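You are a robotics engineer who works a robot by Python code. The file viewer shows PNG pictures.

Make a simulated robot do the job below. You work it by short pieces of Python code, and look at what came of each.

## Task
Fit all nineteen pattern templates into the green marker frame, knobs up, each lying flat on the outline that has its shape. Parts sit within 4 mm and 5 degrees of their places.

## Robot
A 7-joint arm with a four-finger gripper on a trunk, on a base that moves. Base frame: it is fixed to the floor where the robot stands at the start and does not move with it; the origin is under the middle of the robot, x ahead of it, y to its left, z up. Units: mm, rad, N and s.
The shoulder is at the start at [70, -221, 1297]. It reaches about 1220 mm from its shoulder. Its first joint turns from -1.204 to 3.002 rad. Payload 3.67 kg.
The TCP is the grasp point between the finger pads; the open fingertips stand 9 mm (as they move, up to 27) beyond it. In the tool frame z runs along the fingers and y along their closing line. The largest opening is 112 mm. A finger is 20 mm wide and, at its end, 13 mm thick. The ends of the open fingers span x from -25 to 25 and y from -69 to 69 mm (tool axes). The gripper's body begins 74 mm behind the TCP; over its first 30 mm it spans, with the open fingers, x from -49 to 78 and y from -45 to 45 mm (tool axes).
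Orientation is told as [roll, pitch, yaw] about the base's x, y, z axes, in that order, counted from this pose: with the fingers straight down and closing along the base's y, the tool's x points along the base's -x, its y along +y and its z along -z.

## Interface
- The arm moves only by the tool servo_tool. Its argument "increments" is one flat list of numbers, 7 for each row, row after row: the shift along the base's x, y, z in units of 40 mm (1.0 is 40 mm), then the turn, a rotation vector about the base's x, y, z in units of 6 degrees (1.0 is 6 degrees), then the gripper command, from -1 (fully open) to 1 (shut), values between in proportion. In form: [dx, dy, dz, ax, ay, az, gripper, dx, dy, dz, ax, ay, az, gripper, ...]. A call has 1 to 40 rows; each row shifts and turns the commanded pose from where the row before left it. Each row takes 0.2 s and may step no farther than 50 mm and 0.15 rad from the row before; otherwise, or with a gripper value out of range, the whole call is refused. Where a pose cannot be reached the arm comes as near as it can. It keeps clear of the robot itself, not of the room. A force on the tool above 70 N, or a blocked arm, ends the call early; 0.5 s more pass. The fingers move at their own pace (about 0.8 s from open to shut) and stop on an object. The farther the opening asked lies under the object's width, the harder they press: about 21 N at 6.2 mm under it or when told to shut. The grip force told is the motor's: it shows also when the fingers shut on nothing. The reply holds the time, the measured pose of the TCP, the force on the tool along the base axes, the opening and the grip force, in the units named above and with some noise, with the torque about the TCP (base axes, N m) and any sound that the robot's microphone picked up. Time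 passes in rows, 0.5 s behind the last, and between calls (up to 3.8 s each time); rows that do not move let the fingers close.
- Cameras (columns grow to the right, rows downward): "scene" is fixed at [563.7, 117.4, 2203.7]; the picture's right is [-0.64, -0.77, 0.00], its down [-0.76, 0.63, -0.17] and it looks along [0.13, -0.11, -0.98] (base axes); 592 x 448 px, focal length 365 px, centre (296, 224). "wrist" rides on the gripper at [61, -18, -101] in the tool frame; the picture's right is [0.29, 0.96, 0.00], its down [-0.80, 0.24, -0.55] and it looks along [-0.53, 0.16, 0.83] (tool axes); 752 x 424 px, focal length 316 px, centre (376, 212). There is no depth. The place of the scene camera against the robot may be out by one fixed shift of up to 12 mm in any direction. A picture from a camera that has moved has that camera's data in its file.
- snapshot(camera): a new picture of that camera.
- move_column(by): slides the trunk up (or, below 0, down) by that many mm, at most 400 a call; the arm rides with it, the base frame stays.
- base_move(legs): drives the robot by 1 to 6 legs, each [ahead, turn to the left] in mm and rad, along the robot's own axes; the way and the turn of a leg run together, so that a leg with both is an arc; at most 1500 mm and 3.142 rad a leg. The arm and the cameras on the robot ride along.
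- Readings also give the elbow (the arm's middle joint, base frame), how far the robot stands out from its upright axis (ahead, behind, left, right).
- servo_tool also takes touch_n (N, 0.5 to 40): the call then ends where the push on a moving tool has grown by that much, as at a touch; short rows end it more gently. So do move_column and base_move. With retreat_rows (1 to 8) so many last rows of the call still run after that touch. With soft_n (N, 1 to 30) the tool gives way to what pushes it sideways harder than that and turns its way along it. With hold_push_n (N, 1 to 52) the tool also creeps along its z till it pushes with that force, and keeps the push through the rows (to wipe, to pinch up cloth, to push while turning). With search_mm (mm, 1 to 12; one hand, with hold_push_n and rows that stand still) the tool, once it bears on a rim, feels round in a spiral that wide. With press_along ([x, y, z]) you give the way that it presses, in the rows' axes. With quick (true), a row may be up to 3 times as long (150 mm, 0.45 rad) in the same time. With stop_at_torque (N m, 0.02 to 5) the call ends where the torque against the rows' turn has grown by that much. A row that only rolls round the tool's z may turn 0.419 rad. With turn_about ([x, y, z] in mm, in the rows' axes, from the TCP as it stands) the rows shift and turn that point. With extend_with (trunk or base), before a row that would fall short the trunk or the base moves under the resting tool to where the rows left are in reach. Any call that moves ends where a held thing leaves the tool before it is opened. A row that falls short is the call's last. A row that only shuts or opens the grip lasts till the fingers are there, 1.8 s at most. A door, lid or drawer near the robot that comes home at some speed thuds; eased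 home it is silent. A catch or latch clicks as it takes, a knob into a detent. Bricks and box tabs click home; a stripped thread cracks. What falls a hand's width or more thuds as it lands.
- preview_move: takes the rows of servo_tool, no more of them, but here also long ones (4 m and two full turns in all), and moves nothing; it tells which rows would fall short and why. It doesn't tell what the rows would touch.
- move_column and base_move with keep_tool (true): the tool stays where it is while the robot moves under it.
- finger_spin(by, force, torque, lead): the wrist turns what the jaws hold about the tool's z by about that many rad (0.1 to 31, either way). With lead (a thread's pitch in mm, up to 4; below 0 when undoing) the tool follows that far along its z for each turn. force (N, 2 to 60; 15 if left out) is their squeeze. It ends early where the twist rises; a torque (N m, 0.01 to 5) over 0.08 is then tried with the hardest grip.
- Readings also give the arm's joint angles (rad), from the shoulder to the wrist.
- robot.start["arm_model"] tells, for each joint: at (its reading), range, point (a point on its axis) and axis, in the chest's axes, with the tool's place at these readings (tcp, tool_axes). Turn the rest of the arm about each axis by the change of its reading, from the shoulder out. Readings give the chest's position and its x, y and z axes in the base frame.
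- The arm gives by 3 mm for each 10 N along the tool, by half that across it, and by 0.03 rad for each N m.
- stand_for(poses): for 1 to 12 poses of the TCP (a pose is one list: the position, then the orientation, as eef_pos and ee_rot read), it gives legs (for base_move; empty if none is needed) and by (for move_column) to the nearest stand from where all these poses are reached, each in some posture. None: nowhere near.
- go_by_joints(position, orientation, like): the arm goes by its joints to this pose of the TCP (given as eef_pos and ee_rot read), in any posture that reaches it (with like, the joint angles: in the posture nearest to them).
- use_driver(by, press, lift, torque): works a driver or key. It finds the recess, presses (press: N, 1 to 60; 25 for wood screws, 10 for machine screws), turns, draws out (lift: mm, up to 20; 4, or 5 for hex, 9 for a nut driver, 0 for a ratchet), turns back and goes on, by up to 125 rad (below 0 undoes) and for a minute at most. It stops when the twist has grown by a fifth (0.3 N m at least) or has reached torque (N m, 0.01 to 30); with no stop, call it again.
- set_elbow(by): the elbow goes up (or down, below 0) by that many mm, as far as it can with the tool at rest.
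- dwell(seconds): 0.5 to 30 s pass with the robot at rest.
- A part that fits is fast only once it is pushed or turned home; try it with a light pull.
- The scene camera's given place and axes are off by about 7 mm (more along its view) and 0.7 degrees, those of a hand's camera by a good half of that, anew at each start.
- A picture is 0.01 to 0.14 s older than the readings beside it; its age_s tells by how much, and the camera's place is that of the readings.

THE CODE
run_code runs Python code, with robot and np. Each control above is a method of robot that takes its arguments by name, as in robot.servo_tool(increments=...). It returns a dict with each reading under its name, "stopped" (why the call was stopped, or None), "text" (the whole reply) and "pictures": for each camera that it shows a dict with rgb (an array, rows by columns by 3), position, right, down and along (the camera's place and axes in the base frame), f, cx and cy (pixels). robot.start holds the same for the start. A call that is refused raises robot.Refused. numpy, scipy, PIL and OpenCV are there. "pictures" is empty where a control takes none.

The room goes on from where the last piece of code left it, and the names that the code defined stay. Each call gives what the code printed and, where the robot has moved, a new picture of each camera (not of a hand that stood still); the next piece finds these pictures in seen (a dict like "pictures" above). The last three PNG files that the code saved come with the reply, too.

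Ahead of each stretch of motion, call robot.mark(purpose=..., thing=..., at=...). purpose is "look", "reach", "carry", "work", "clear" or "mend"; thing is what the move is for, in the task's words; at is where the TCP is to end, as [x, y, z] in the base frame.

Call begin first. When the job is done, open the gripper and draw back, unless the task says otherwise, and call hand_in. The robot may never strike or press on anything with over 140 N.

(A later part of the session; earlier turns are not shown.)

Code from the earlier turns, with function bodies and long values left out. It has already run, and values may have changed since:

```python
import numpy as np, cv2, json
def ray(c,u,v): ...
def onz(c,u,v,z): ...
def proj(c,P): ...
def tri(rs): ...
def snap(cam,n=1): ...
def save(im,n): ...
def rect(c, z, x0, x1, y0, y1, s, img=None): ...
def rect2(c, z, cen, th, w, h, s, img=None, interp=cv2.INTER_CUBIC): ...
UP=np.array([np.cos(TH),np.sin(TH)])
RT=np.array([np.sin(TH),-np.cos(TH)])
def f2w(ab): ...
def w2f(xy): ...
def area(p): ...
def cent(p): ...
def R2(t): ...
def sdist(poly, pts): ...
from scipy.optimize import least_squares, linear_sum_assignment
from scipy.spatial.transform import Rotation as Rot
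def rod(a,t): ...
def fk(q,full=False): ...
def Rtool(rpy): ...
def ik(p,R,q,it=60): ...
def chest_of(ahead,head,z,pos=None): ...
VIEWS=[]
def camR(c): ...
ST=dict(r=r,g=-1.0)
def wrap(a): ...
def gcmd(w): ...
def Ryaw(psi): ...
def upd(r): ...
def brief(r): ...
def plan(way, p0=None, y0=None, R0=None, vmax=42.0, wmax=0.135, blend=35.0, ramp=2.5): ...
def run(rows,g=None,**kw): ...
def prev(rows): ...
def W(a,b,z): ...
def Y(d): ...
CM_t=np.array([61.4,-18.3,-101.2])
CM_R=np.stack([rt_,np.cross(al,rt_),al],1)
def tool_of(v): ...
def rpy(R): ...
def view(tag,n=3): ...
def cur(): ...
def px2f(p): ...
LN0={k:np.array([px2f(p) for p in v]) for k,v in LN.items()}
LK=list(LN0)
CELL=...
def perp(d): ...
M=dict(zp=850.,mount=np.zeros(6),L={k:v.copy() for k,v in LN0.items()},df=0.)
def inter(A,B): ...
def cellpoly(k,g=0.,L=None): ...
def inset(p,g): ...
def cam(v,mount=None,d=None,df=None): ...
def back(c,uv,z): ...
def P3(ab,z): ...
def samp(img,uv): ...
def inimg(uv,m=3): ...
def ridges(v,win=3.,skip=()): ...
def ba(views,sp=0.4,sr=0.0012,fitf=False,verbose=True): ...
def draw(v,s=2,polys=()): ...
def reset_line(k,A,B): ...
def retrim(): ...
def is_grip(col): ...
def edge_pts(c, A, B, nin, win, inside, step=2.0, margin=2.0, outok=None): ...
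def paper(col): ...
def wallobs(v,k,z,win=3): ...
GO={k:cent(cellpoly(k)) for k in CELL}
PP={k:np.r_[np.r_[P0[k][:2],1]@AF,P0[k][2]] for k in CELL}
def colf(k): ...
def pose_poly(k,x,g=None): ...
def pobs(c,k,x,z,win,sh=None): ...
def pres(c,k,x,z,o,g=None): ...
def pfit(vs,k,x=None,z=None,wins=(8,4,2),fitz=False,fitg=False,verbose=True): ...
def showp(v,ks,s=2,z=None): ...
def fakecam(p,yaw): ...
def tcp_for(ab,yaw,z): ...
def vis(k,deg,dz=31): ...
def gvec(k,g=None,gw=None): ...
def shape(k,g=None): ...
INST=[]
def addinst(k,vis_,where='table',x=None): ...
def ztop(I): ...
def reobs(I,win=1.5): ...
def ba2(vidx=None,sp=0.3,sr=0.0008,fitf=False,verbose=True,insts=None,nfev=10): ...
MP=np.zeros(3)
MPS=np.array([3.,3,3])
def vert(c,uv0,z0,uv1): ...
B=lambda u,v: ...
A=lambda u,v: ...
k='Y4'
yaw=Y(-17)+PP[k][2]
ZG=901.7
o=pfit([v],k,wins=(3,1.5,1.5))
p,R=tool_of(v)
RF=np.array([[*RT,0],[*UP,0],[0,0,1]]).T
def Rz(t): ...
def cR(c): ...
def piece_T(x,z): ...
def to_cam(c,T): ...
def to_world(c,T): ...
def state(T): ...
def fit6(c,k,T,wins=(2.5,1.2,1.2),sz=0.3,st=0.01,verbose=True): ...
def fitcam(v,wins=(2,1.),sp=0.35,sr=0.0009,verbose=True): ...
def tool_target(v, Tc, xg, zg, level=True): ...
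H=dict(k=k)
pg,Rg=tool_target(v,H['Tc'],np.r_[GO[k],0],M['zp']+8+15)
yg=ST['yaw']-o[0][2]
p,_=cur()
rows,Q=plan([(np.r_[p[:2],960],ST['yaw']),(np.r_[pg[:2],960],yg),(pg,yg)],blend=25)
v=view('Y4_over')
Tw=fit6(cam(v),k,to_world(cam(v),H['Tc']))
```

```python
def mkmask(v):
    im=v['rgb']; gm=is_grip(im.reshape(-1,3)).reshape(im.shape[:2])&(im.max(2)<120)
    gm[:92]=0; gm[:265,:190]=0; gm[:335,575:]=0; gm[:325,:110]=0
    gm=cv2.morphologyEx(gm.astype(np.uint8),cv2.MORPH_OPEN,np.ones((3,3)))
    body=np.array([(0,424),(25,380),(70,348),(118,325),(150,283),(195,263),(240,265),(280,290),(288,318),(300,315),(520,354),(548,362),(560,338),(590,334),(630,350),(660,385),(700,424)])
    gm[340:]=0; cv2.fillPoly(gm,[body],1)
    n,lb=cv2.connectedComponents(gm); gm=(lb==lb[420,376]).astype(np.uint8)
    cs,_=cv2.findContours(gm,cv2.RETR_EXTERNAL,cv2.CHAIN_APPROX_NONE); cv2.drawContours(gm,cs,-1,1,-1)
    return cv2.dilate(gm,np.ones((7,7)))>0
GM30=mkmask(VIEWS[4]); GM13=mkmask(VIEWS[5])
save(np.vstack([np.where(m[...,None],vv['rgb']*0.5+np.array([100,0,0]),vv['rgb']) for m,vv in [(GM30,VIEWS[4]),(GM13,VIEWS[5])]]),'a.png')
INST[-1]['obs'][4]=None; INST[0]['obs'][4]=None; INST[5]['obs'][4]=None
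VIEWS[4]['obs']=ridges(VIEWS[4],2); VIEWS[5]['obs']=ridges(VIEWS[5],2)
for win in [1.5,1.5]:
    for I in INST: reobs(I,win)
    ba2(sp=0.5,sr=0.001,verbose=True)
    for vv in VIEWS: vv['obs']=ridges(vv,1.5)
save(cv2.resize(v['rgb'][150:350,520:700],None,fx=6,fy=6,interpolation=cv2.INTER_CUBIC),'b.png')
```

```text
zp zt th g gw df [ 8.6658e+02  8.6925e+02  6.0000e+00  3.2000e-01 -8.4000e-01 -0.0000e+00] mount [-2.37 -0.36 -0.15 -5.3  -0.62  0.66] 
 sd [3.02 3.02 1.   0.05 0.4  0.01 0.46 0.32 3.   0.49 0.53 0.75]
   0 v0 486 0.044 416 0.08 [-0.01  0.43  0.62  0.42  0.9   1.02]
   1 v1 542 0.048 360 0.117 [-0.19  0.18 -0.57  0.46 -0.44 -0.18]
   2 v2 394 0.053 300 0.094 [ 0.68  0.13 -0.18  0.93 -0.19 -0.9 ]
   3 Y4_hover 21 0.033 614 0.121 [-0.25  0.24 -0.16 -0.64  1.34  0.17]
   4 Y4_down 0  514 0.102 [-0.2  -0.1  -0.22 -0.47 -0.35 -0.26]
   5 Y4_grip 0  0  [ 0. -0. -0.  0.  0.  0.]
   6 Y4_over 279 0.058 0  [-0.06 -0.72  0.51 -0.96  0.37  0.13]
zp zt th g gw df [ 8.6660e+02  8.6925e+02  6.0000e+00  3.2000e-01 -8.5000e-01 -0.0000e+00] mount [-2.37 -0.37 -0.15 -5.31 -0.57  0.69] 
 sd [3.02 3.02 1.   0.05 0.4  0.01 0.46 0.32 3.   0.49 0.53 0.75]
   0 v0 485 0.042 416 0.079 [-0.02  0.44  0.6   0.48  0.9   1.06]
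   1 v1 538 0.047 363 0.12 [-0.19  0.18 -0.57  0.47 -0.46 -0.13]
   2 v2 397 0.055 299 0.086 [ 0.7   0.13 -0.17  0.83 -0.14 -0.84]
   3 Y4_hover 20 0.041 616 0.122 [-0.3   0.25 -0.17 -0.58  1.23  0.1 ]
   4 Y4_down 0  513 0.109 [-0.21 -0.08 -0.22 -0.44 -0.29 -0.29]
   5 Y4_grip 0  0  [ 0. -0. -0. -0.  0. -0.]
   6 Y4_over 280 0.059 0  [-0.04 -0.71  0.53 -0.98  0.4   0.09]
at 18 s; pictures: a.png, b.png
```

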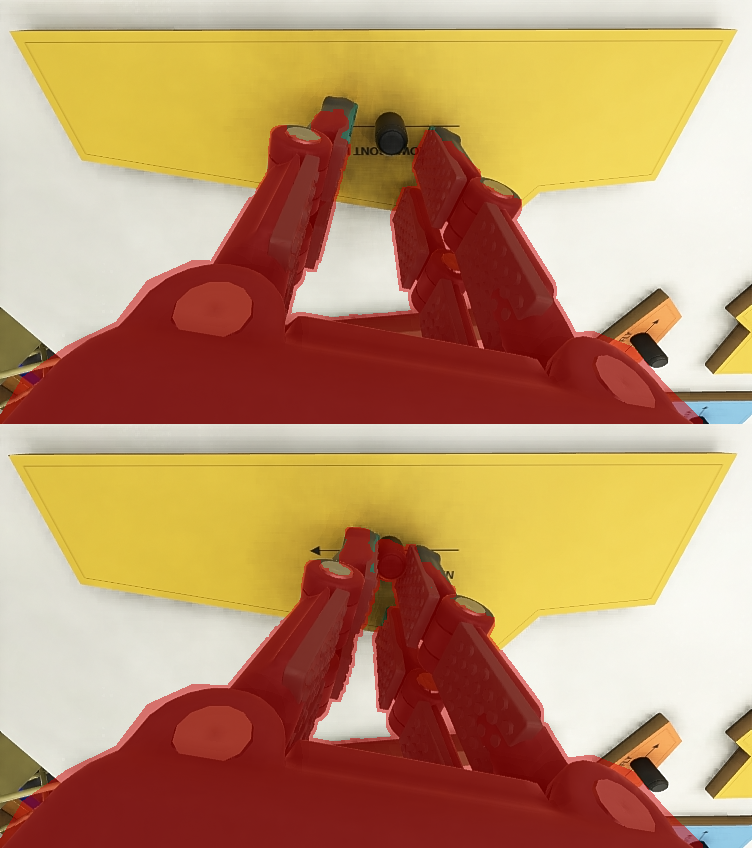

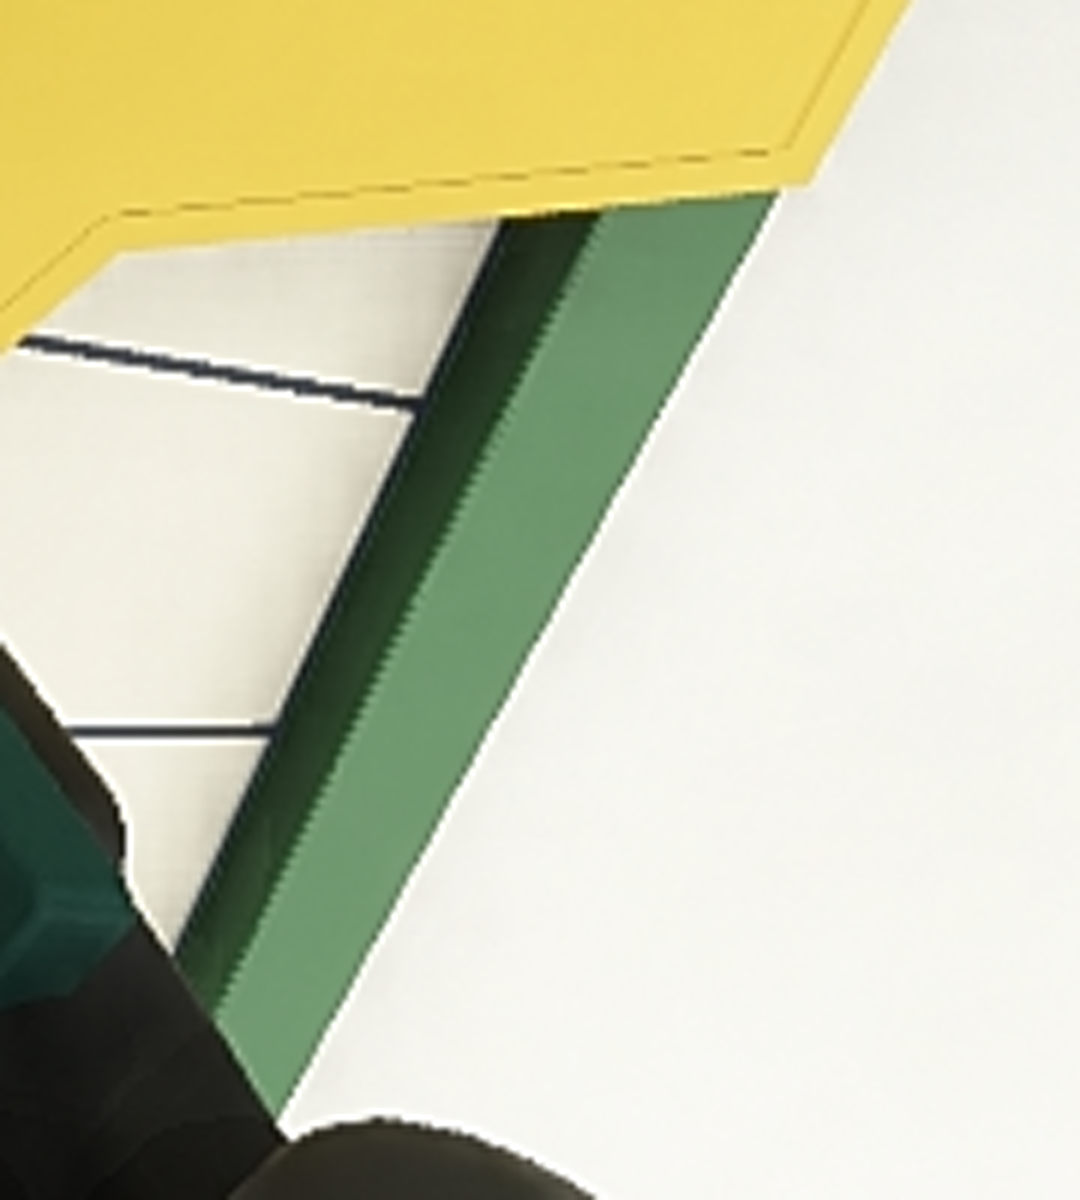

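```python
def mkmask(v):
    im=v['rgb']; gm=(im[...,0]-im[...,2]<48)&(im.max(2)<170)
    gm[:92]=0; gm[:255,:195]=0; gm[:335,575:]=0; gm[:325,:110]=0; gm[:200,:262]=0; gm[:230,540:]=0
    gm=cv2.morphologyEx(gm.astype(np.uint8),cv2.MORPH_OPEN,np.ones((3,3)))
    body=np.array([(0,424),(25,380),(70,348),(118,325),(150,283),(195,263),(240,265),(280,290),(288,318),(300,315),(520,354),(548,362),(560,338),(590,334),(630,350),(660,385),(700,424)])
    gm[340:]=0; cv2.fillPoly(gm,[body],1)
    n,lb=cv2.connectedComponents(gm); gm=(lb==lb[420,376]).astype(np.uint8)
    gm=cv2.morphologyEx(gm,cv2.MORPH_CLOSE,np.ones((9,9)))
    cs,_=cv2.findContours(gm,cv2.RETR_EXTERNAL,cv2.CHAIN_APPROX_NONE); cv2.drawContours(gm,cs,-1,1,-1)
    return cv2.dilate(gm,np.ones((9,9)))>0
GM30=mkmask(VIEWS[4]); GM13=mkmask(VIEWS[5])
save(np.vstack([np.where(m[...,None],vv['rgb']*0.5+np.array([100,0,0]),vv['rgb']) for m,vv in [(GM30,VIEWS[4]),(GM13,VIEWS[5])]]),'a.png')
_cam=cam
def cam(v,mount=None,d=None,df=None):
    c=_cam(v,mount,d,df); g=v.get('g',-1); c['mask']=None if g<0.2 else (GM13 if g>0.8 else v.get('mask',GM30)); return c
_edge=edge_pts
def edge_pts(c,A,B,nin,win,inside,step=2.,margin=2.,outok=None,keep=False):
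    m=c.get('mask')
    o=_edge(c,A,B,nin,win,inside,step,margin,outok if (m is None or keep) else None)
    if m is not None and len(o): o=o[~m[o[:,1].astype(int),o[:,0].astype(int)]]
    return o
M.update(hw=0.6,wo=0.9,wh=10.,th=8.)
WK=['WL','WR','WT','WB']
def nin_w(k):
    A,B=M['L'][k]; n=perp(B-A); return n*np.sign((np.array([-12,-7])-A)@n)
def gtop(col): return (col[:,1]>100)&(col[:,1]>col[:,0]+22)&(col[:,1]>col[:,2]+22)
def wobs(v,win=1.5,paperedge=True):
    c=cam(v); out=[]
    for k in WK:
        A,B=M['L'][k]; n=nin_w(k); n3=np.r_[n[0]*RT+n[1]*UP,0]; dist=(w2f(c['position'])-A)@n
        if dist>0 and paperedge:
            o=edge_pts(c,P3(A+n*M['hw'],M['zp']),P3(B+n*M['hw'],M['zp']),n3,win,paper,margin=6,outok=lambda oc:oc.max()<100 and (oc[:,0]<oc[:,1]+3).all(),keep=True)
            out+=[(LK.index(k),*q,0) for q in o]
        if dist>25 or dist<-30:
            z=M['zp']+M['wh']
            o=edge_pts(c,P3(A-n*M['wo'],z),P3(B-n*M['wo'],z),-n3,win,gtop,margin=6,outok=lambda oc:not is_grip(oc).all() or c['mask'] is not None or oc[:,1].max()<70,keep=True)
            out+=[(LK.index(k),*q,1) for q in o]
    return np.array(out).reshape(-1,5)
# shift the walls to the nominal cell boundary
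for k in WK:
    n=nin_w(k); reset_line(k,*(M['L'][k]-n*0.6))
def shape(k,g=None): return inset(cellpoly(k),M['g'] if g is None else g)-GO[k]
def ba2(vidx=None,sp=0.5,sr=0.001,fitf=False,verbose=True,insts=None,nfev=10):
    from scipy.sparse import lil_matrix
    vidx=list(range(len(VIEWS))) if vidx is None else vidx
    insts=[I for I in (INST if insts is None else insts) if any(i in vidx for i in I['obs'])]
    nl=len(LK); nv=len(vidx); ni=len(insts); SC=np.array([1,1,1,1e-3,1e-3,1e-3]); vi={i:j for j,i in enumerate(vidx)}
    GK=['zp','zt','th','g','df','hw','wo','wh']; ng=len(GK)
    N0=np.array([perp(LN0[k][1]-LN0[k][0]) for k in LK]); E0=np.array([LN0[k] for k in LK]); o0=ng+6; o1=o0+2*nl; o2=o1+6*nv
    sw=np.array([np.sign(nin_w(k)@N0[i]) if k[0]=='W' else 0 for i,k in enumerate(LK)])
    lo={j:VIEWS[i].get('obs',np.zeros((0,4))) for j,i in enumerate(vidx)}; wo_={j:VIEWS[i].get('wobs',np.zeros((0,5))) for j,i in enumerate(vidx)}
    po=[(n,vi[i],o,np.array([LK.index(l) for l in CELL[I['k']]])[o[:,0].astype(int)]) for n,I in enumerate(insts) for i,o in I['obs'].items() if i in vi and o is not None and len(o)]
    sg={}
    for n,j,o,li in po:
        k=insts[n]['k']; p=cellpoly(k); E=np.roll(p,-1,0)-p; No=np.stack([E[:,1],-E[:,0]],1)
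        sg[n,j]=np.sign((No[o[:,0].astype(int)]*N0[li]).sum(1))
    iV=LK.index('V'); base=[(tool_of(VIEWS[i])) for i in vidx]
    def res(x,split=False):
        zp,zt,th,g,df,hw,wo,wh=x[:ng]; mo=x[ng:o0]*SC; E=E0+x[o0:o1].reshape(nl,2)[:,:,None]*N0[:,None,:]; D=x[o1:o2].reshape(nv,6)*SC; X=x[o2:].reshape(ni,3)*[1,1,1e-2]
        T=E[:,1]-E[:,0]; N=np.stack([-T[:,1],T[:,0]],1); N/=np.linalg.norm(N,axis=1)[:,None]
        Rm=Rot.from_rotvec(mo[3:]).as_matrix()@CM_R; Rd=Rot.from_rotvec(D[:,3:]).as_matrix(); cs=[]
        for j in range(nv):
            R=Rd[j]@base[j][1]; Rc=R@Rm; cs.append(dict(position=base[j][0]+D[j,:3]+R@(CM_t+mo[:3]),right=Rc[:,0],down=Rc[:,1],along=Rc[:,2],f=315.8+df,cx=376,cy=212))
        rl=[];rp=[];rw=[]
        for j in range(nv):
            o=lo[j]; li=o[:,0].astype(int); rl.append(((w2f(back(cs[j],o[:,1:3],zp))-E[li,0])*N[li]).sum(1)*o[:,3])
            o=wo_[j]; li=o[:,0].astype(int); rw.append((((w2f(back(cs[j],o[:,1:3],zp+wh*o[:,4:5]))-E[li,0])*N[li]).sum(1)*sw[li]-np.where(o[:,4]>0,-wo,hw))*o[:,3])
        for n,j,o,li in po:
            I=insts[n]; ab=(w2f(back(cs[j],o[:,1:3],zt if I['where']=='table' else zp+th))-X[n,:2])@R2(X[n,2])+GO[I['k']]
            rp.append((((ab-E[li,0])*N[li]).sum(1)*sg[n,j]+g)*o[:,3])
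        if split: return rl,rp,rw
        rr=np.concatenate([np.concatenate(rl)/0.35,np.concatenate(rw)/1.0,np.concatenate(rp+[[]])/0.8]); rr=rr/(1+(rr/1.0)**2)**.25
        nV=N[iV]; sq=[N[LK.index(k)]@nV for k in ('WT','WB','L2')]+[N[LK.index(k)]@perp(nV) for k in ('WL','WR')]
        return np.concatenate([rr,np.array(sq)/1e-4,(D[:,:3]/sp).ravel(),(D[:,3:]/sr).ravel(),(mo[:3]-MP)/MPS,mo[3:]/0.006,[df/(2 if fitf else 0.01),(th-8)/0.3],x[o0:o1]/20,(x[o2:]-x0[o2:])/30])
    x0=np.r_[[M[k] for k in GK],M['mount']/SC,np.array([((M['L'][k]-LN0[k])@N0[i]) for i,k in enumerate(LK)]).ravel(),np.concatenate([VIEWS[i].get('d',np.zeros(6))/SC for i in vidx]),np.concatenate([I['x']/[1,1,1e-2] for I in insts]+[[]])]
    s=least_squares(res,x0,x_scale='jac',max_nfev=nfev); x=s.x
    M.update(dict(zip(GK,x[:ng]))); M['mount']=x[ng:o0]*SC
    E=E0+x[o0:o1].reshape(nl,2)[:,:,None]*N0[:,None,:]
    for i,k in enumerate(LK): M['L'][k]=E[i]
    for j,i in enumerate(vidx): VIEWS[i]['d']=x[o1+6*j:o1+6*j+6]*SC
    for n,I in enumerate(insts): I['x']=x[o2+3*n:o2+3*n+3]*[1,1,1e-2]
    if verbose:
        sd=np.sqrt(np.diag(np.linalg.pinv(s.jac.T@s.jac)))
        print({k:(round(float(a),2),round(float(b),2)) for k,a,b in zip(GK,x,sd)},'mount',x[ng:o0].round(2),'sd',sd[ng:o0].round(2))
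        rl,rp,rw=res(x,True); md=lambda a:(len(a),float(np.median(np.abs(a)).round(3)) if len(a) else 0)
        if verbose>1 or nv<14:
          for j,i in enumerate(vidx):
            r2=np.concatenate([r_ for r_,q in zip(rp,po) if q[1]==j]+[[]]); o=wo_[j]
            print('  ',i,VIEWS[i]['tag'],md(rl[j]),md(r2),(VIEWS[i]['d']/SC).round(2),{LK[int(a)]+'pt'[int(b)]:(int(((o[:,0]==a)&(o[:,4]==b)).sum()),float(np.median(rw[j][(o[:,0]==a)&(o[:,4]==b)]).round(2))) for a,b in set(map(tuple,o[:,[0,4]]))})
MP=np.array([-3,-0.85,0.]); MPS=np.array([1.,1,1])
for win in [2.5,1.5]:
    for I in INST: reobs(I,1.5)
    for vv in VIEWS: vv['obs']=ridges(vv,1.5); vv['wobs']=wobs(vv,win)
    ba2(verbose=win<2)
print({k:M['L'][k].round(2).tolist() for k in WK+['V','L2']})
```

```text
{'zp': (866.43, 1.08), 'zt': (869.2, 1.08), 'th': (8.0, 0.3), 'g': (0.33, 0.05), 'df': (-0.0, 0.01), 'hw': (0.65, 0.14), 'wo': (0.84, 0.17), 'wh': (8.44, 0.15)} mount [-2.27 -0.15 -0.01 -5.47 -0.41  1.8 ] sd [0.56 0.57 1.   0.47 0.52 1.87]
   0 v0 (484, 0.045) (419, 0.084) [-0.09  0.27  0.54  0.52  0.93  0.98] {'WTt': (38, -0.03), 'WLt': (75, 0.14), 'WBt': (7, 0.42), 'WLp': (74, -0.09), 'WTp': (82, 0.02), 'WBp': (36, -0.07)}
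   1 v1 (537, 0.048) (363, 0.122) [-0.31  0.06 -0.59  0.39 -0.52 -0.23] {'WRp': (72, -0.06), 'WTt': (160, 0.03), 'WLt': (66, -0.08), 'WLp': (64, 0.12), 'WTp': (164, -0.1), 'WRt': (64, 0.09)}
   2 v2 (397, 0.058) (295, 0.087) [ 0.66  0.09 -0.17  0.87 -0.17 -0.93] {'WTp': (49, -0.02), 'WTt': (46, 0.09), 'WBp': (118, -0.08), 'WBt': (13, 0.34)}
   3 Y4_hover (20, 0.032) (605, 0.12) [-0.14  0.24 -0.17 -0.67  1.26  0.21] {'WLt': (37, -0.1)}
   4 Y4_down (0, 0) (504, 0.105) [-0.06 -0.1  -0.21 -0.47 -0.34 -0.19] {}
   5 Y4_grip (0, 0) (0, 0) [ 0. -0. -0. -0.  0.  0.] {}
   6 Y4_over (281, 0.061) (0, 0) [-0.07 -0.56  0.6  -1.09  0.45  0.05] {'WRp': (4, -0.16), 'WLp': (51, 0.28), 'WLt': (61, -0.24)}
{'WL': [[-252.21, 141.93], [-253.04, -155.37]], 'WR': [[226.42, 141.12], [225.59, -156.18]], 'WT': [[-251.16, 142.92], [225.04, 141.59]], 'WB': [[-251.67, -156.34], [224.53, -157.68]], 'V': [[17.18, 141.47], [16.35, -155.83]], 'L2': [[-251.41, -4.81], [16.65, -5.56]]}
at 18 s; pictures: a.png
```

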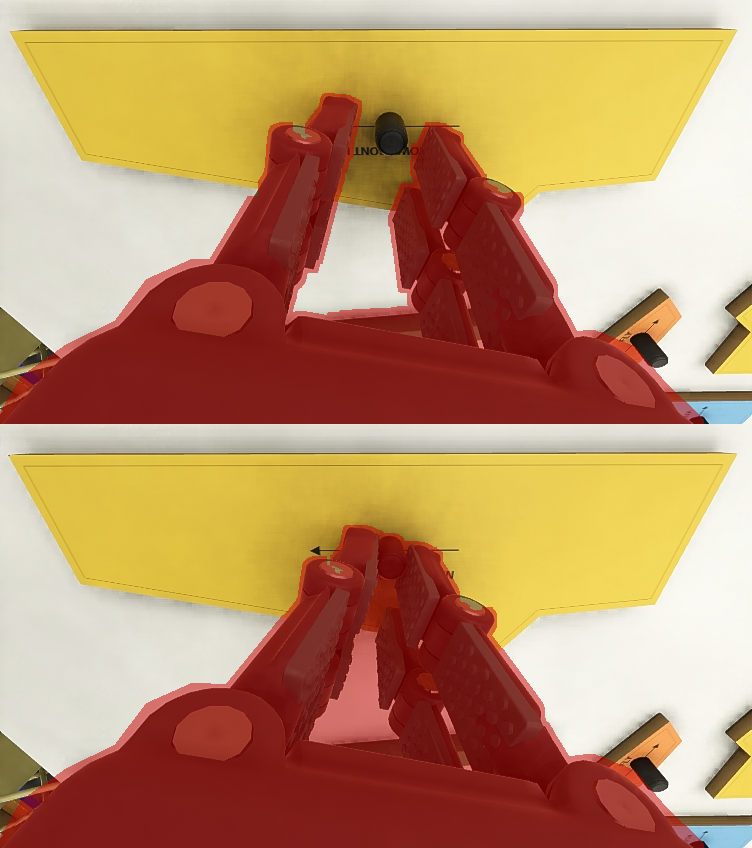

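```python
def delta_rows(p0,R0,p1,R1,n=2):
    d=np.r_[(p1-p0)/40,Rot.from_matrix(R1@R0.T).as_rotvec()/np.radians(6)]
    return np.tile(d/n,(n,1))
def held_state(v,refit=True,verbose=True):
    k=H['k']; c=cam(v); Tw=to_world(c,H['Tc'])
    if refit: Tw=fit6(c,k,Tw,sz=0.15,st=0.004,verbose=verbose); H['Tc']=to_cam(c,Tw)
    x,z,tl=state(Tw); print(' held',k,'off',(x[:2]-GO[k]).round(2),'mrad',round(x[2]*1e3,1),'bottom over paper',round(z-8-M['zp'],2),'tilt',(tl*1e3).round(1)); return x,z,tl
vg=VIEWS[5]; vg['d']=VIEWS[4]['d'].copy(); o=pfit([vg],'Y4',x=INST[-1]['x'],wins=(2,1.2))
H['Tc']=to_cam(cam(vg),fit6(cam(vg),k,piece_T(o[0],M['zt']),sz=0.3,st=0.002))
v=VIEWS[6]; held_state(v)
pg,Rg=tool_target(v,H['Tc'],np.r_[GO[k]+[0.5,0.5],0],M['zp']+8+11)
rows=delta_rows(*tool_of(v),pg,Rg,2); print(rows.sum(0)*[40,40,40,105,105,105])
r=run(rows); v=view('Y4_rim'); print('err',tool_of(v)[0]-pg,Rot.from_matrix(tool_of(v)[1]@Rg.T).as_rotvec()*1e3)
fitcam(v); held_state(v)
```

```text
Y4 x [-403.46   66.7 ] deg -96.95 z 869.19 g 0.34 edges [(36, -0.03), (58, -0.02), (186, -0.0), (51, -0.05), (63, -0.0), (16, -0.12)] mad 0.05
Traceback (most recent call last):
  File "code26", line 10, in <module>
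    H['Tc']=to_cam(cam(vg),fit6(cam(vg),k,piece_T(o[0],M['zt']),sz=0.3,st=0.002))
                           ~~~~^^^^^^^^^^^^^^^^^^^^^^^^^^^^^^^^^^^^^^^^^^^^^^^^^
  File "code23", line 11, in fit6
    sh=shape(k); Rp,tp=T; R0_,t0_=T
  File "code25", line 43, in shape
    def shape(k,g=None): return inset(cellpoly(k),M['g'] if g is None else g)-GO[k]
                                      ~~~~~~~~^^^
  File "code13", line 23, in cellpoly
    ls=CELL[k]; p=np.array([inter(L[ls[i-1]],L[ls[i]]) for i in range(len(ls))])
       ~~~~^^^
KeyError: 'WB'
at 18 s; pictures: none, as the robot has not moved
```

```python
k='Y4'
H['Tc']=to_cam(cam(vg),fit6(cam(vg),k,piece_T(o[0],M['zt']),sz=0.3,st=0.002))
v=VIEWS[6]; held_state(v)
pg,Rg=tool_target(v,H['Tc'],np.r_[GO[k]+[0.5,0.5],0],M['zp']+8+11)
rows=delta_rows(*tool_of(v),pg,Rg,2); print(rows.sum(0)*[40,40,40,105,105,105])
r=run(rows); v=view('Y4_rim'); print('err',tool_of(v)[0]-pg,Rot.from_matrix(tool_of(v)[1]@Rg.T).as_rotvec()*1e3)
fitcam(v); held_state(v)
```

```text
inhand Y4 shift [ 0.01 -0.02 -0.06] rot mrad [-0.9 -0.   0.1] edges [(36, -0.0), (58, 0.01), (190, 0.0), (51, -0.0), (63, -0.0), (16, -0.06)] mad 0.05
 inhand Y4 shift [ 0.04 -0.1   0.02] rot mrad [ 1.4  1.2 -0. ] edges [(36, 0.05), (58, -0.0), (188, -0.01), (51, -0.01), (63, 0.05), (16, -0.03)] mad 0.06
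 held Y4 off [-1.69  1.72] mrad -6.4 bottom over paper 17.24 tilt [-2.8  6.9]
[-0.19106294 -2.21388413 -6.34404511 -5.10415999  5.40845745  6.40921702]
t 18.3 pos [676.4, 119.8, 915.4] f [-118.2 -104. ] rot [-0.001, 0.004, 0.077] F [-0.8, -0.1, -1.6] open 13.1 16.6 q [ 1.93  0.8   0.69  2.49  1.22  1.   -0.88] elb [928.3, -188.4, 1404.6] chz 1296.5 stop None
    ["joints allow a turn about the tool's z of: [4.014, -4.538]"]
Y4_rim tcp [675.69 119.28 916.9 ] rpy [0.0006 0.0051 0.0769]
err [-2.09771492 -1.46752673 -0.39891709] [-0.92627564  1.37884263  2.44439481]
 cam d [ 0.91  0.31 -0.29 -1.14 -0.62  0.44] {'V': (37, 0.03), 'L1': (1, -0.14), 'L2': (27, 0.24), 'L3': (25, -0.03), 'H1': (16, 0.04), 'H2': (42, 0.0), 'H3': (46, -0.01), 'H4': (12, -0.06), 'g3a': (24, 0.02), 'g3b': (5, -0.04), 'c3a': (7, -0.07), 'c3b': (17, -0.09), 'c4': (7, -0.03), 'c5a': (11, 0.01)}
 inhand Y4 shift [-0.01  0.01  0.05] rot mrad [-0.6  0.4 -0.1] edges [(36, 0.01), (58, 0.0), (190, -0.01), (51, -0.01), (63, 0.06), (16, -0.14)] mad 0.06
 held Y4 off [ 0.71 -0.81] mrad 2.8 bottom over paper 9.77 tilt [ 0.4 -1.2]
at 18 s; pictures: scene, wrist
```

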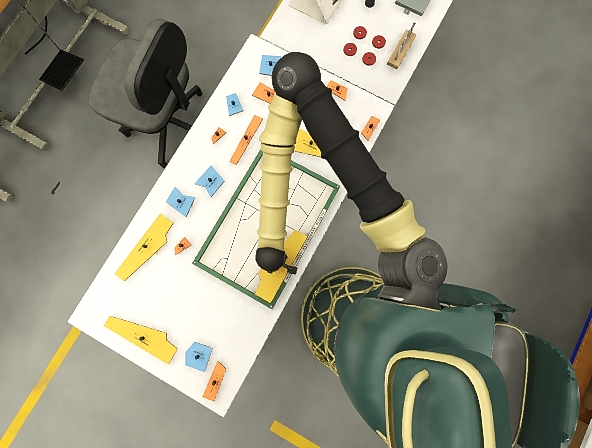

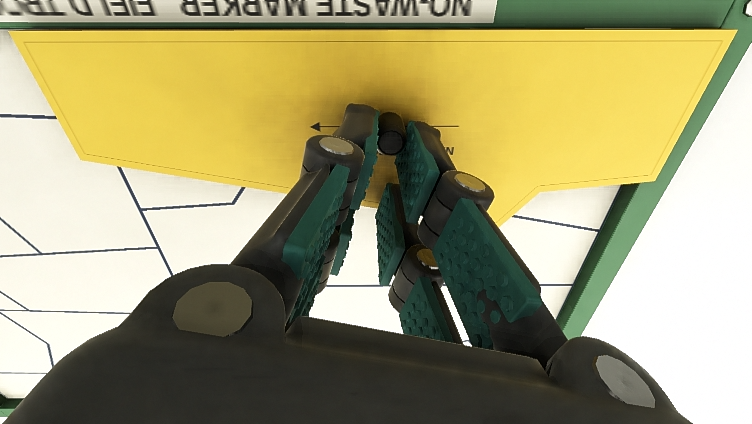

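```python
def jq(r): return np.array(r['joint angles'])
LOG=[]
def nudge(xg,zb,n=3,tag='nudge',extra=None,**kw):
    v=ST['v']; k=H['k']; x0,z0,t0=state(to_world(cam(v),H['Tc'])); r0=ST['r']
    pg,Rg=tool_target(v,H['Tc'],xg,M['zp']+8+zb)
    rows=delta_rows(*tool_of(v),pg,Rg,n)
    r=run(rows,**kw); v=view(k+'_'+tag); fitcam(v); x,z,tl=held_state(v)
    want=np.r_[xg[:2]-x0[:2],M['zp']+8+zb-z0,(xg[2]-x0[2])*1e3]; got=np.r_[x[:2]-x0[:2],z-z0,(x[2]-x0[2])*1e3]
    print(' want',want.round(2),'got',got.round(2),'eef',w2f(r['eef_pos']).round(1)-w2f(r0['eef_pos']).round(1),round(r['eef_pos'][2]-r0['eef_pos'][2],1),'dq',((jq(r)-jq(r0))*1e3).round(0))
    LOG.append((k,want,got,n)); return r,x,z
_=nudge(np.r_[GO[k]+[0.3,0.3],0],9.5,n=3)
```

```text
t 19.0 pos [676.5, 118.9, 914.1] f [-117.3 -104.3] rot [0.001, 0.003, 0.074] F [0.6, 0.2, -2.0] open 13.1 16.8 q [ 1.93  0.81  0.69  2.49  1.22  1.   -0.88] elb [927.1, -192.0, 1404.4] chz 1296.5 stop None
    ["joints allow a turn about the tool's z of: [4.014, -4.538]"]
Y4_nudge tcp [674.74 117.48 914.46] rpy [-0.0001  0.0039  0.0763]
 cam d [ 2.04  0.93  1.16 -0.18 -0.52  0.3 ] {'V': (36, 0.02), 'L1': (1, -0.31), 'L2': (28, 0.11), 'L3': (26, -0.03), 'H1': (16, 0.29), 'H2': (41, -0.03), 'H3': (46, -0.03), 'H4': (12, -0.01), 'g3a': (24, 0.03), 'g3b': (5, 0.03), 'c3a': (6, -0.02), 'c3b': (17, -0.04), 'c4': (7, -0.06), 'c5a': (12, -0.06)}
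 inhand Y4 shift [-0.13  0.11  0.03] rot mrad [ 1.2 -0.7 -1.4] edges [(36, 0.04), (58, -0.0), (190, 0.01), (51, -0.02), (63, 0.09), (16, -0.22)] mad 0.03
 held Y4 off [ 1.72 -1.1 ] mrad 0.6 bottom over paper 8.79 tilt [1.3 1.2]
 want [-0.41  1.11 -0.27 -2.77] got [ 1.01 -0.3  -0.98 -2.13] eef [ 0.9 -0.3] -1.3 dq [ 0.  1. -4.  0. -4.  0.  0.]
at 19 s; pictures: scene, wrist
```

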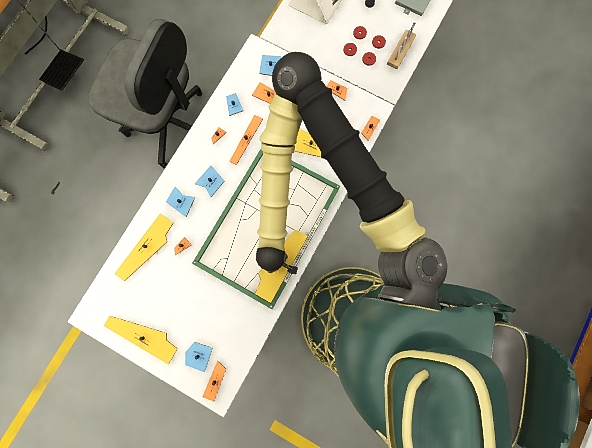

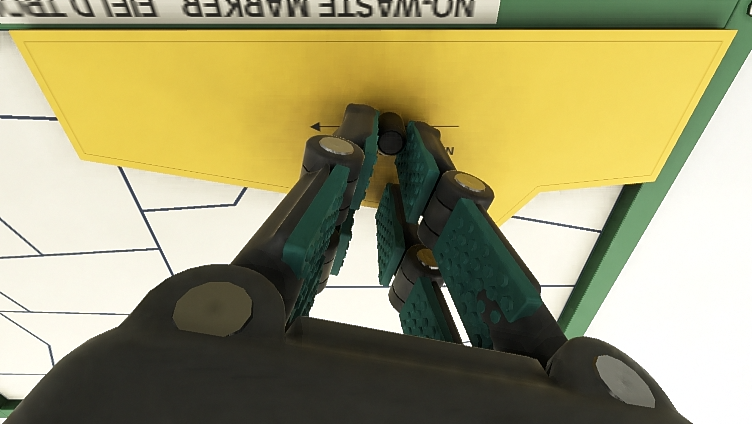

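```python
for vv in VIEWS[2:]:
    r_=vv['r']; p,R=tool_of(vv); d=vv.get('d',np.zeros(6))
    Rc=np.array(r_['chest axes']).T; pf,Rf=fk(jq(r_)); pw=np.array(r_['chest position'])+Rc@pf
    print(vv['tag'],'vis',(p+d[:3]).round(1),'eef',r_['eef_pos'],'fk',pw.round(1),'d',d[:3].round(1),'base',r_['robot x, y, heading'],'chest',r_['chest position'],r_['chest axes'][0],r_['chest axes'][2],r_['trunk travel left (down, up)'],'\n     q',r_['joint angles'],r_['elbow'],r_['ft_torque'])
print(robot.preview_move(increments=[-0.1,0,0,0,0,0,ST['g'],-0.1,0,0,0,0,0,ST['g'],-0.2,0,0,0,0,0,ST['g'],-0.4,0,0,0,0,0,ST['g']])['text'])
```

```text
v2 vis [ 744.2  232.3 1069.1] eef [744.2, 231.9, 1067.8] fk [ 744.3  233.2 1069.8] d [ 0.7  0.1 -0.2] base [228.9, -0.2, 0.662] chest [231.9, -0.3, 1296.4] [0.7895, 0.6138, 0.0] [0.0005, -0.0006, 1.0] [-745.0, 95.0] 
     q [2.063, 0.775, 0.998, 2.278, 1.707, 1.19, -0.072] [914.7, -185.4, 1463.5] [-0.01, -0.01, -0.03]
Y4_hover vis [731.7 430.2 945.6] eef [731.5, 430.4, 945.1] fk [731.9 430.3 944.6] d [-0.1  0.2 -0.2] base [228.9, -0.2, 0.662] chest [232.0, 0.2, 1295.2] [0.7895, 0.6138, -0.0002] [0.0003, -0.0001, 1.0] [-745.0, 95.0] 
     q [1.82, 0.361, 1.007, 1.866, 1.681, 1.059, 0.555] [899.7, 43.5, 1400.3] [0.0, 0.02, 0.0]
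Y4_down vis [731.9 430.3 901.9] eef [732.5, 430.7, 900.0] fk [732.6 431.5 902.1] d [-0.1 -0.1 -0.2] base [228.9, -0.2, 0.662] chest [232.1, 0.1, 1295.2] [0.7895, 0.6138, -0.0002] [0.0004, -0.0002, 1.0] [-745.0, 95.0] 
     q [1.772, 0.342, 0.974, 1.843, 1.621, 1.012, 0.569] [901.1, 57.0, 1375.8] [0.02, 0.02, 0.02]
Y4_grip vis [732.  430.3 901.6] eef [732.7, 430.7, 899.8] fk [733.1 430.8 901.2] d [-0.1 -0.1 -0.2] base [229.0, -0.2, 0.662] chest [232.1, 0.3, 1295.2] [0.7895, 0.6138, -0.0002] [0.0003, -0.0001, 1.0] [-745.0, 95.0] 
     q [1.772, 0.342, 0.972, 1.843, 1.621, 1.012, 0.569] [901.1, 57.0, 1375.8] [0.0, 0.04, 0.02]
Y4_over vis [677.9 122.4 924.2] eef [677.6, 122.2, 923.5] fk [677.6 122.5 922.8] d [-0.1 -0.6  0.6] base [228.9, -0.2, 0.662] chest [231.8, -0.4, 1296.5] [0.7895, 0.6138, -0.0003] [0.0005, -0.0002, 1.0] [-745.0, 95.0] 
     q [1.944, 0.808, 0.702, 2.492, 1.232, 1.012, -0.878] [928.3, -193.9, 1409.4] [0.0, -0.03, 0.0]
Y4_rim vis [676.6 119.6 916.6] eef [676.4, 119.8, 915.4] fk [675.7 119.5 915.6] d [ 0.9  0.3 -0.3] base [229.0, -0.1, 0.662] chest [231.8, -0.6, 1296.5] [0.7895, 0.6138, -0.0002] [0.0005, -0.0003, 1.0] [-745.0, 95.0] 
     q [1.932, 0.805, 0.693, 2.489, 1.22, 1.005, -0.883] [928.3, -188.4, 1404.6] [-0.02, -0.02, 0.0]
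Y4_nudge vis [676.8 118.4 915.6] eef [676.5, 118.9, 914.1] fk [676.3 118.3 914.5] d [2.  0.9 1.2] base [229.0, -0.2, 0.662] chest [231.7, -0.5, 1296.5] [0.7895, 0.6138, -0.0002] [0.0004, -0.0002, 1.0] [-745.0, 95.0] 
     q [1.932, 0.806, 0.689, 2.489, 1.216, 1.005, -0.883] [927.1, -192.0, 1404.4] [0.03, -0.04, -0.02]
would fall short: row 4 (row 4: joint 4 at its end (1 is at the shoulder); short by 13.0 mm and 0.0 rad; the last pose is in reach with the trunk moved by 50.0 mm; with extend_with the robot looks for a place from which the rows are in reach)
at 19 s; pictures: scene, wrist
```

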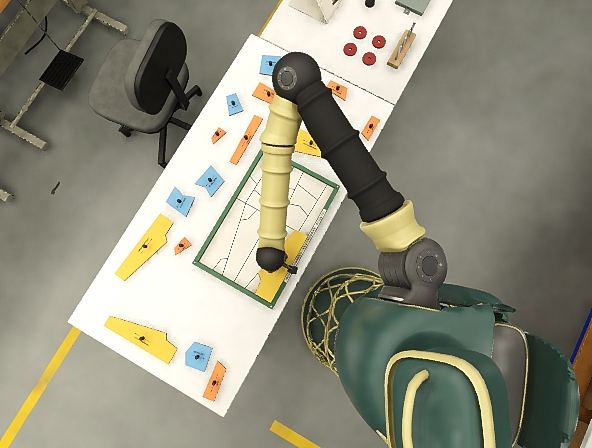

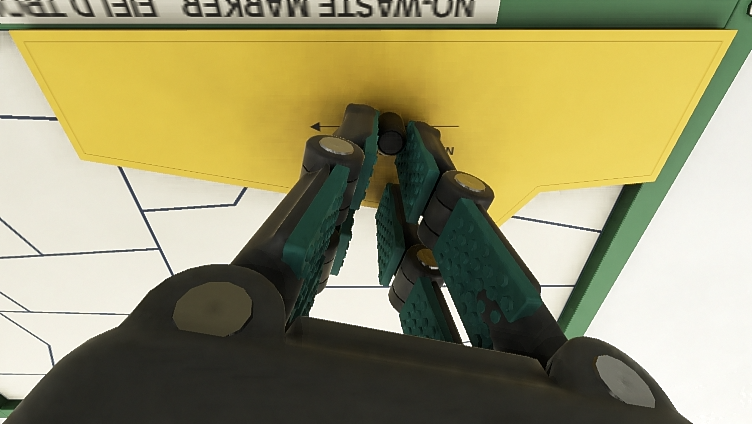

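```python
_=nudge(np.r_[GO[k]+[1.2,1.4],0],9.3,n=2)
```

```text
t 19.5 pos [678.3, 120.7, 914.4] f [-118.3 -101.9] rot [0.001, 0.007, 0.078] F [-0.6, 0.5, -1.5] open 13.1 16.4 q [ 1.93  0.8   0.69  2.48  1.22  1.   -0.89] elb [927.3, -191.9, 1403.7] chz 1296.5 stop None
    ["joints allow a turn about the tool's z of: [4.014, -4.538]"]
Y4_nudge tcp [678.2  120.59 915.32] rpy [0.0005 0.0031 0.0769]
 cam d [ 0.29 -0.61  0.74 -1.16 -0.04  0.64] {'V': (37, -0.01), 'L1': (2, 0.04), 'L2': (27, -0.03), 'L3': (25, 0.03), 'H1': (15, 0.14), 'H2': (42, 0.02), 'H3': (45, -0.01), 'H4': (11, 0.0), 'g3a': (24, 0.01), 'g3b': (4, -0.02), 'c3a': (8, 0.03), 'c3b': (16, -0.0), 'c4': (6, -0.07), 'c5a': (11, -0.08)}
 inhand Y4 shift [ 0.04 -0.01 -0.01] rot mrad [-0.6  0.3  0.1] edges [(36, -0.0), (58, -0.01), (190, 0.01), (51, -0.02), (63, 0.08), (16, -0.17)] mad 0.02
 held Y4 off [0.93 1.09] mrad 1.7 bottom over paper 9.21 tilt [1.4 0.8]
 want [-0.52  2.5   0.51 -0.64] got [-0.79  2.19  0.42  1.08] eef [-1.   2.4] 0.3 dq [ 2. -1.  2. -4.  7. -1. -7.]
at 20 s; pictures: scene, wrist
```

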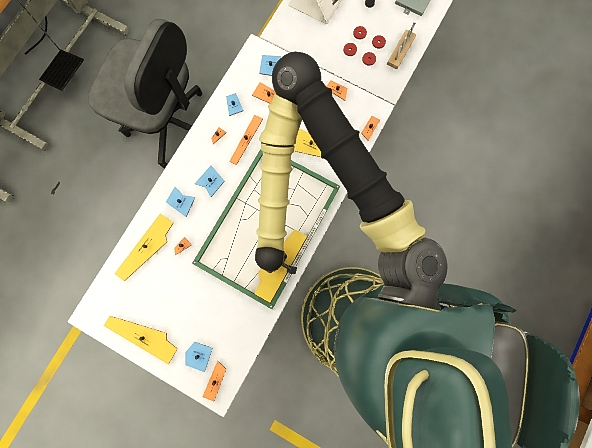

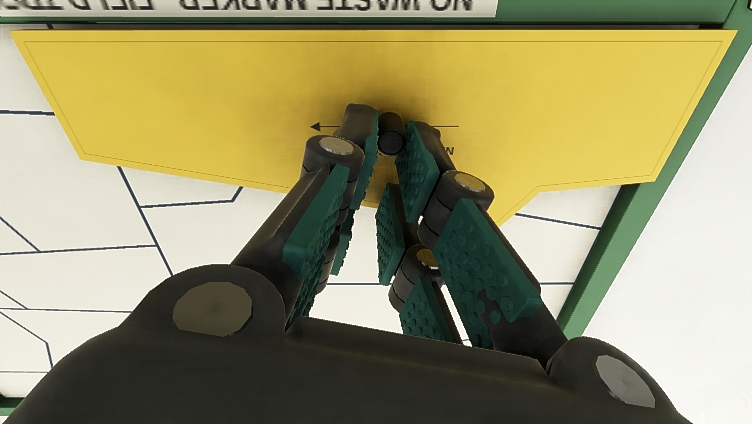

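```python
def seat(way,tag='seat',**kw):
    # way: list of (offset a, offset b, bottom over paper, rows[, yaw])
    v=ST['v']; k=H['k']; p,R=tool_of(v); rows=[]
    for w in way:
        pg,Rg=tool_target(v,H['Tc'],np.r_[GO[k]+w[:2],w[4] if len(w)>4 else 0],M['zp']+8+w[2]); rows.append(delta_rows(p,R,pg,Rg,w[3])); p,R=pg,Rg
    r=run(np.vstack(rows),**kw); v=view(k+'_'+tag); fitcam(v); x,z,tl=held_state(v); print(' torque',r['ft_torque']); return r,x,z
_=seat([(0.9,1.0,3.0,2),(-1.7,-1.7,1.0,2),(-1.7,-1.7,-0.6,1)])
```

```text
t 20.8 pos [676.6, 121.1, 907.5] f [-119.3 -103.4] rot [-0.005, 0.004, 0.078] F [6.4, -4.5, 7.3] open 13.1 16.5 q [ 1.92  0.79  0.69  2.48  1.2   1.   -0.87] elb [930.8, -182.8, 1401.7] chz 1296.1 stop None
    ["joints allow a turn about the tool's z of: [4.014, -4.538]"]
Y4_seat tcp [675.79 120.96 907.18] rpy [-0.0039  0.0041  0.0789]
 cam d [ 1.05  0.38  0.41 -0.33 -0.97 -0.37] {'V': (39, 0.01), 'L2': (33, 0.09), 'L3': (28, -0.06), 'H1': (13, -0.07), 'H2': (37, -0.03), 'H3': (42, 0.01), 'H4': (12, -0.01), 'g3a': (24, -0.01), 'g3b': (8, -0.02), 'c3a': (8, 0.03), 'c3b': (11, 0.03), 'c4': (2, 0.08), 'c5a': (6, -0.03)}
 inhand Y4 shift [0.08 0.06 0.  ] rot mrad [ 0.6  4.  -7.4] edges [(36, 0.02), (58, 0.01), (190, 0.01), (51, -0.02), (63, 0.06), (15, -0.16)] mad 0.06
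 held Y4 off [-0.83  0.09] mrad -4.7 bottom over paper 0.75 tilt [0.8 0.3]
 torque [-0.12, 0.0, 0.15]
at 21 s; pictures: scene, wrist
```

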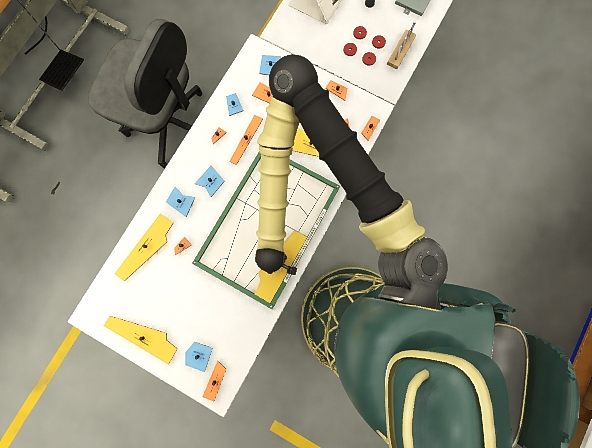

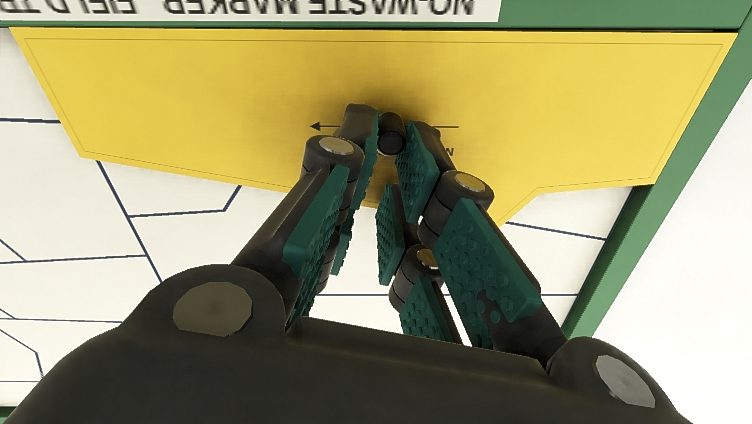

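```python
PL={}
PL[k]=state(to_world(cam(ST['v']),H['Tc']))[0]
p,_=cur()
robot.mark(purpose="clear",thing="yellow pattern template (narrow front leg)",at=[float(p[0]),float(p[1]),float(p[2]+88)])
r=run(np.zeros((1,6)),g=gcmd(30))
r=robot.move_column(by=88); upd(r); brief(r)
v=view('Y4_left'); fitcam(v); v['wobs']=wobs(v)
o=pfit([v],'Y4',x=PL['Y4'],z=M['zp']+8,wins=(1.5,1.2),fitz=True); print(o[0][:2]-GO['Y4'],o[0][2]*1e3,o[1]-M['zp'])
```

```text
t 22.6 pos [676.8, 120.9, 907.8] f [-119.1 -103.3] rot [-0.003, 0.004, 0.078] F [0.1, -1.1, 0.2] open 30.5 0.1 q [ 1.92  0.79  0.69  2.48  1.2   1.   -0.87] elb [927.9, -184.0, 1396.4] chz 1296.0 stop None
    ['mean force: [0.44, -0.62, -0.57]', "joints allow a turn about the tool's z of: [4.014, -4.538]"]
t 24.3 pos [677.4, 121.9, 994.6] f [-119.8 -102.3] rot [-0.003, 0.004, 0.078] F [0.3, -0.5, 0.1] open 30.5 0.1 q [ 1.92  0.79  0.69  2.48  1.2   1.   -0.87] elb [929.5, -182.4, 1488.8] chz 1384.0 stop None
Y4_left tcp [676.39 120.72 994.96] rpy [-0.0029  0.0031  0.0781]
 cam d [ 0.64  0.86 -0.08  0.38 -0.61 -0.22] {'V': (49, 0.01), 'L1': (28, -0.02), 'L2': (37, -0.0), 'L3': (27, -0.02), 'H1': (22, 0.09), 'H2': (94, 0.02), 'H3': (83, -0.0), 'H4': (54, -0.02), 'g2b': (2, -0.14), 'g3a': (24, 0.01), 'c2': (7, 0.03), 'c3a': (10, -0.01), 'c3b': (18, 0.04), 'c4': (22, -0.06), 'c5a': (19, -0.04), 'c5b': (20, 0.14), 'c6': (18, -0.14)}
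Y4 x [-124.22 -119.23] deg -0.18 z 874.73 g 0.15 edges [(30, -0.03), (43, 0.05), (190, -0.02), (34, 0.03), (68, -0.09), (10, -0.18)] mad 0.09
[-0.66863659  0.31266198] -3.1660061814223384 8.300528609174876
at 24 s; pictures: scene, wrist
```

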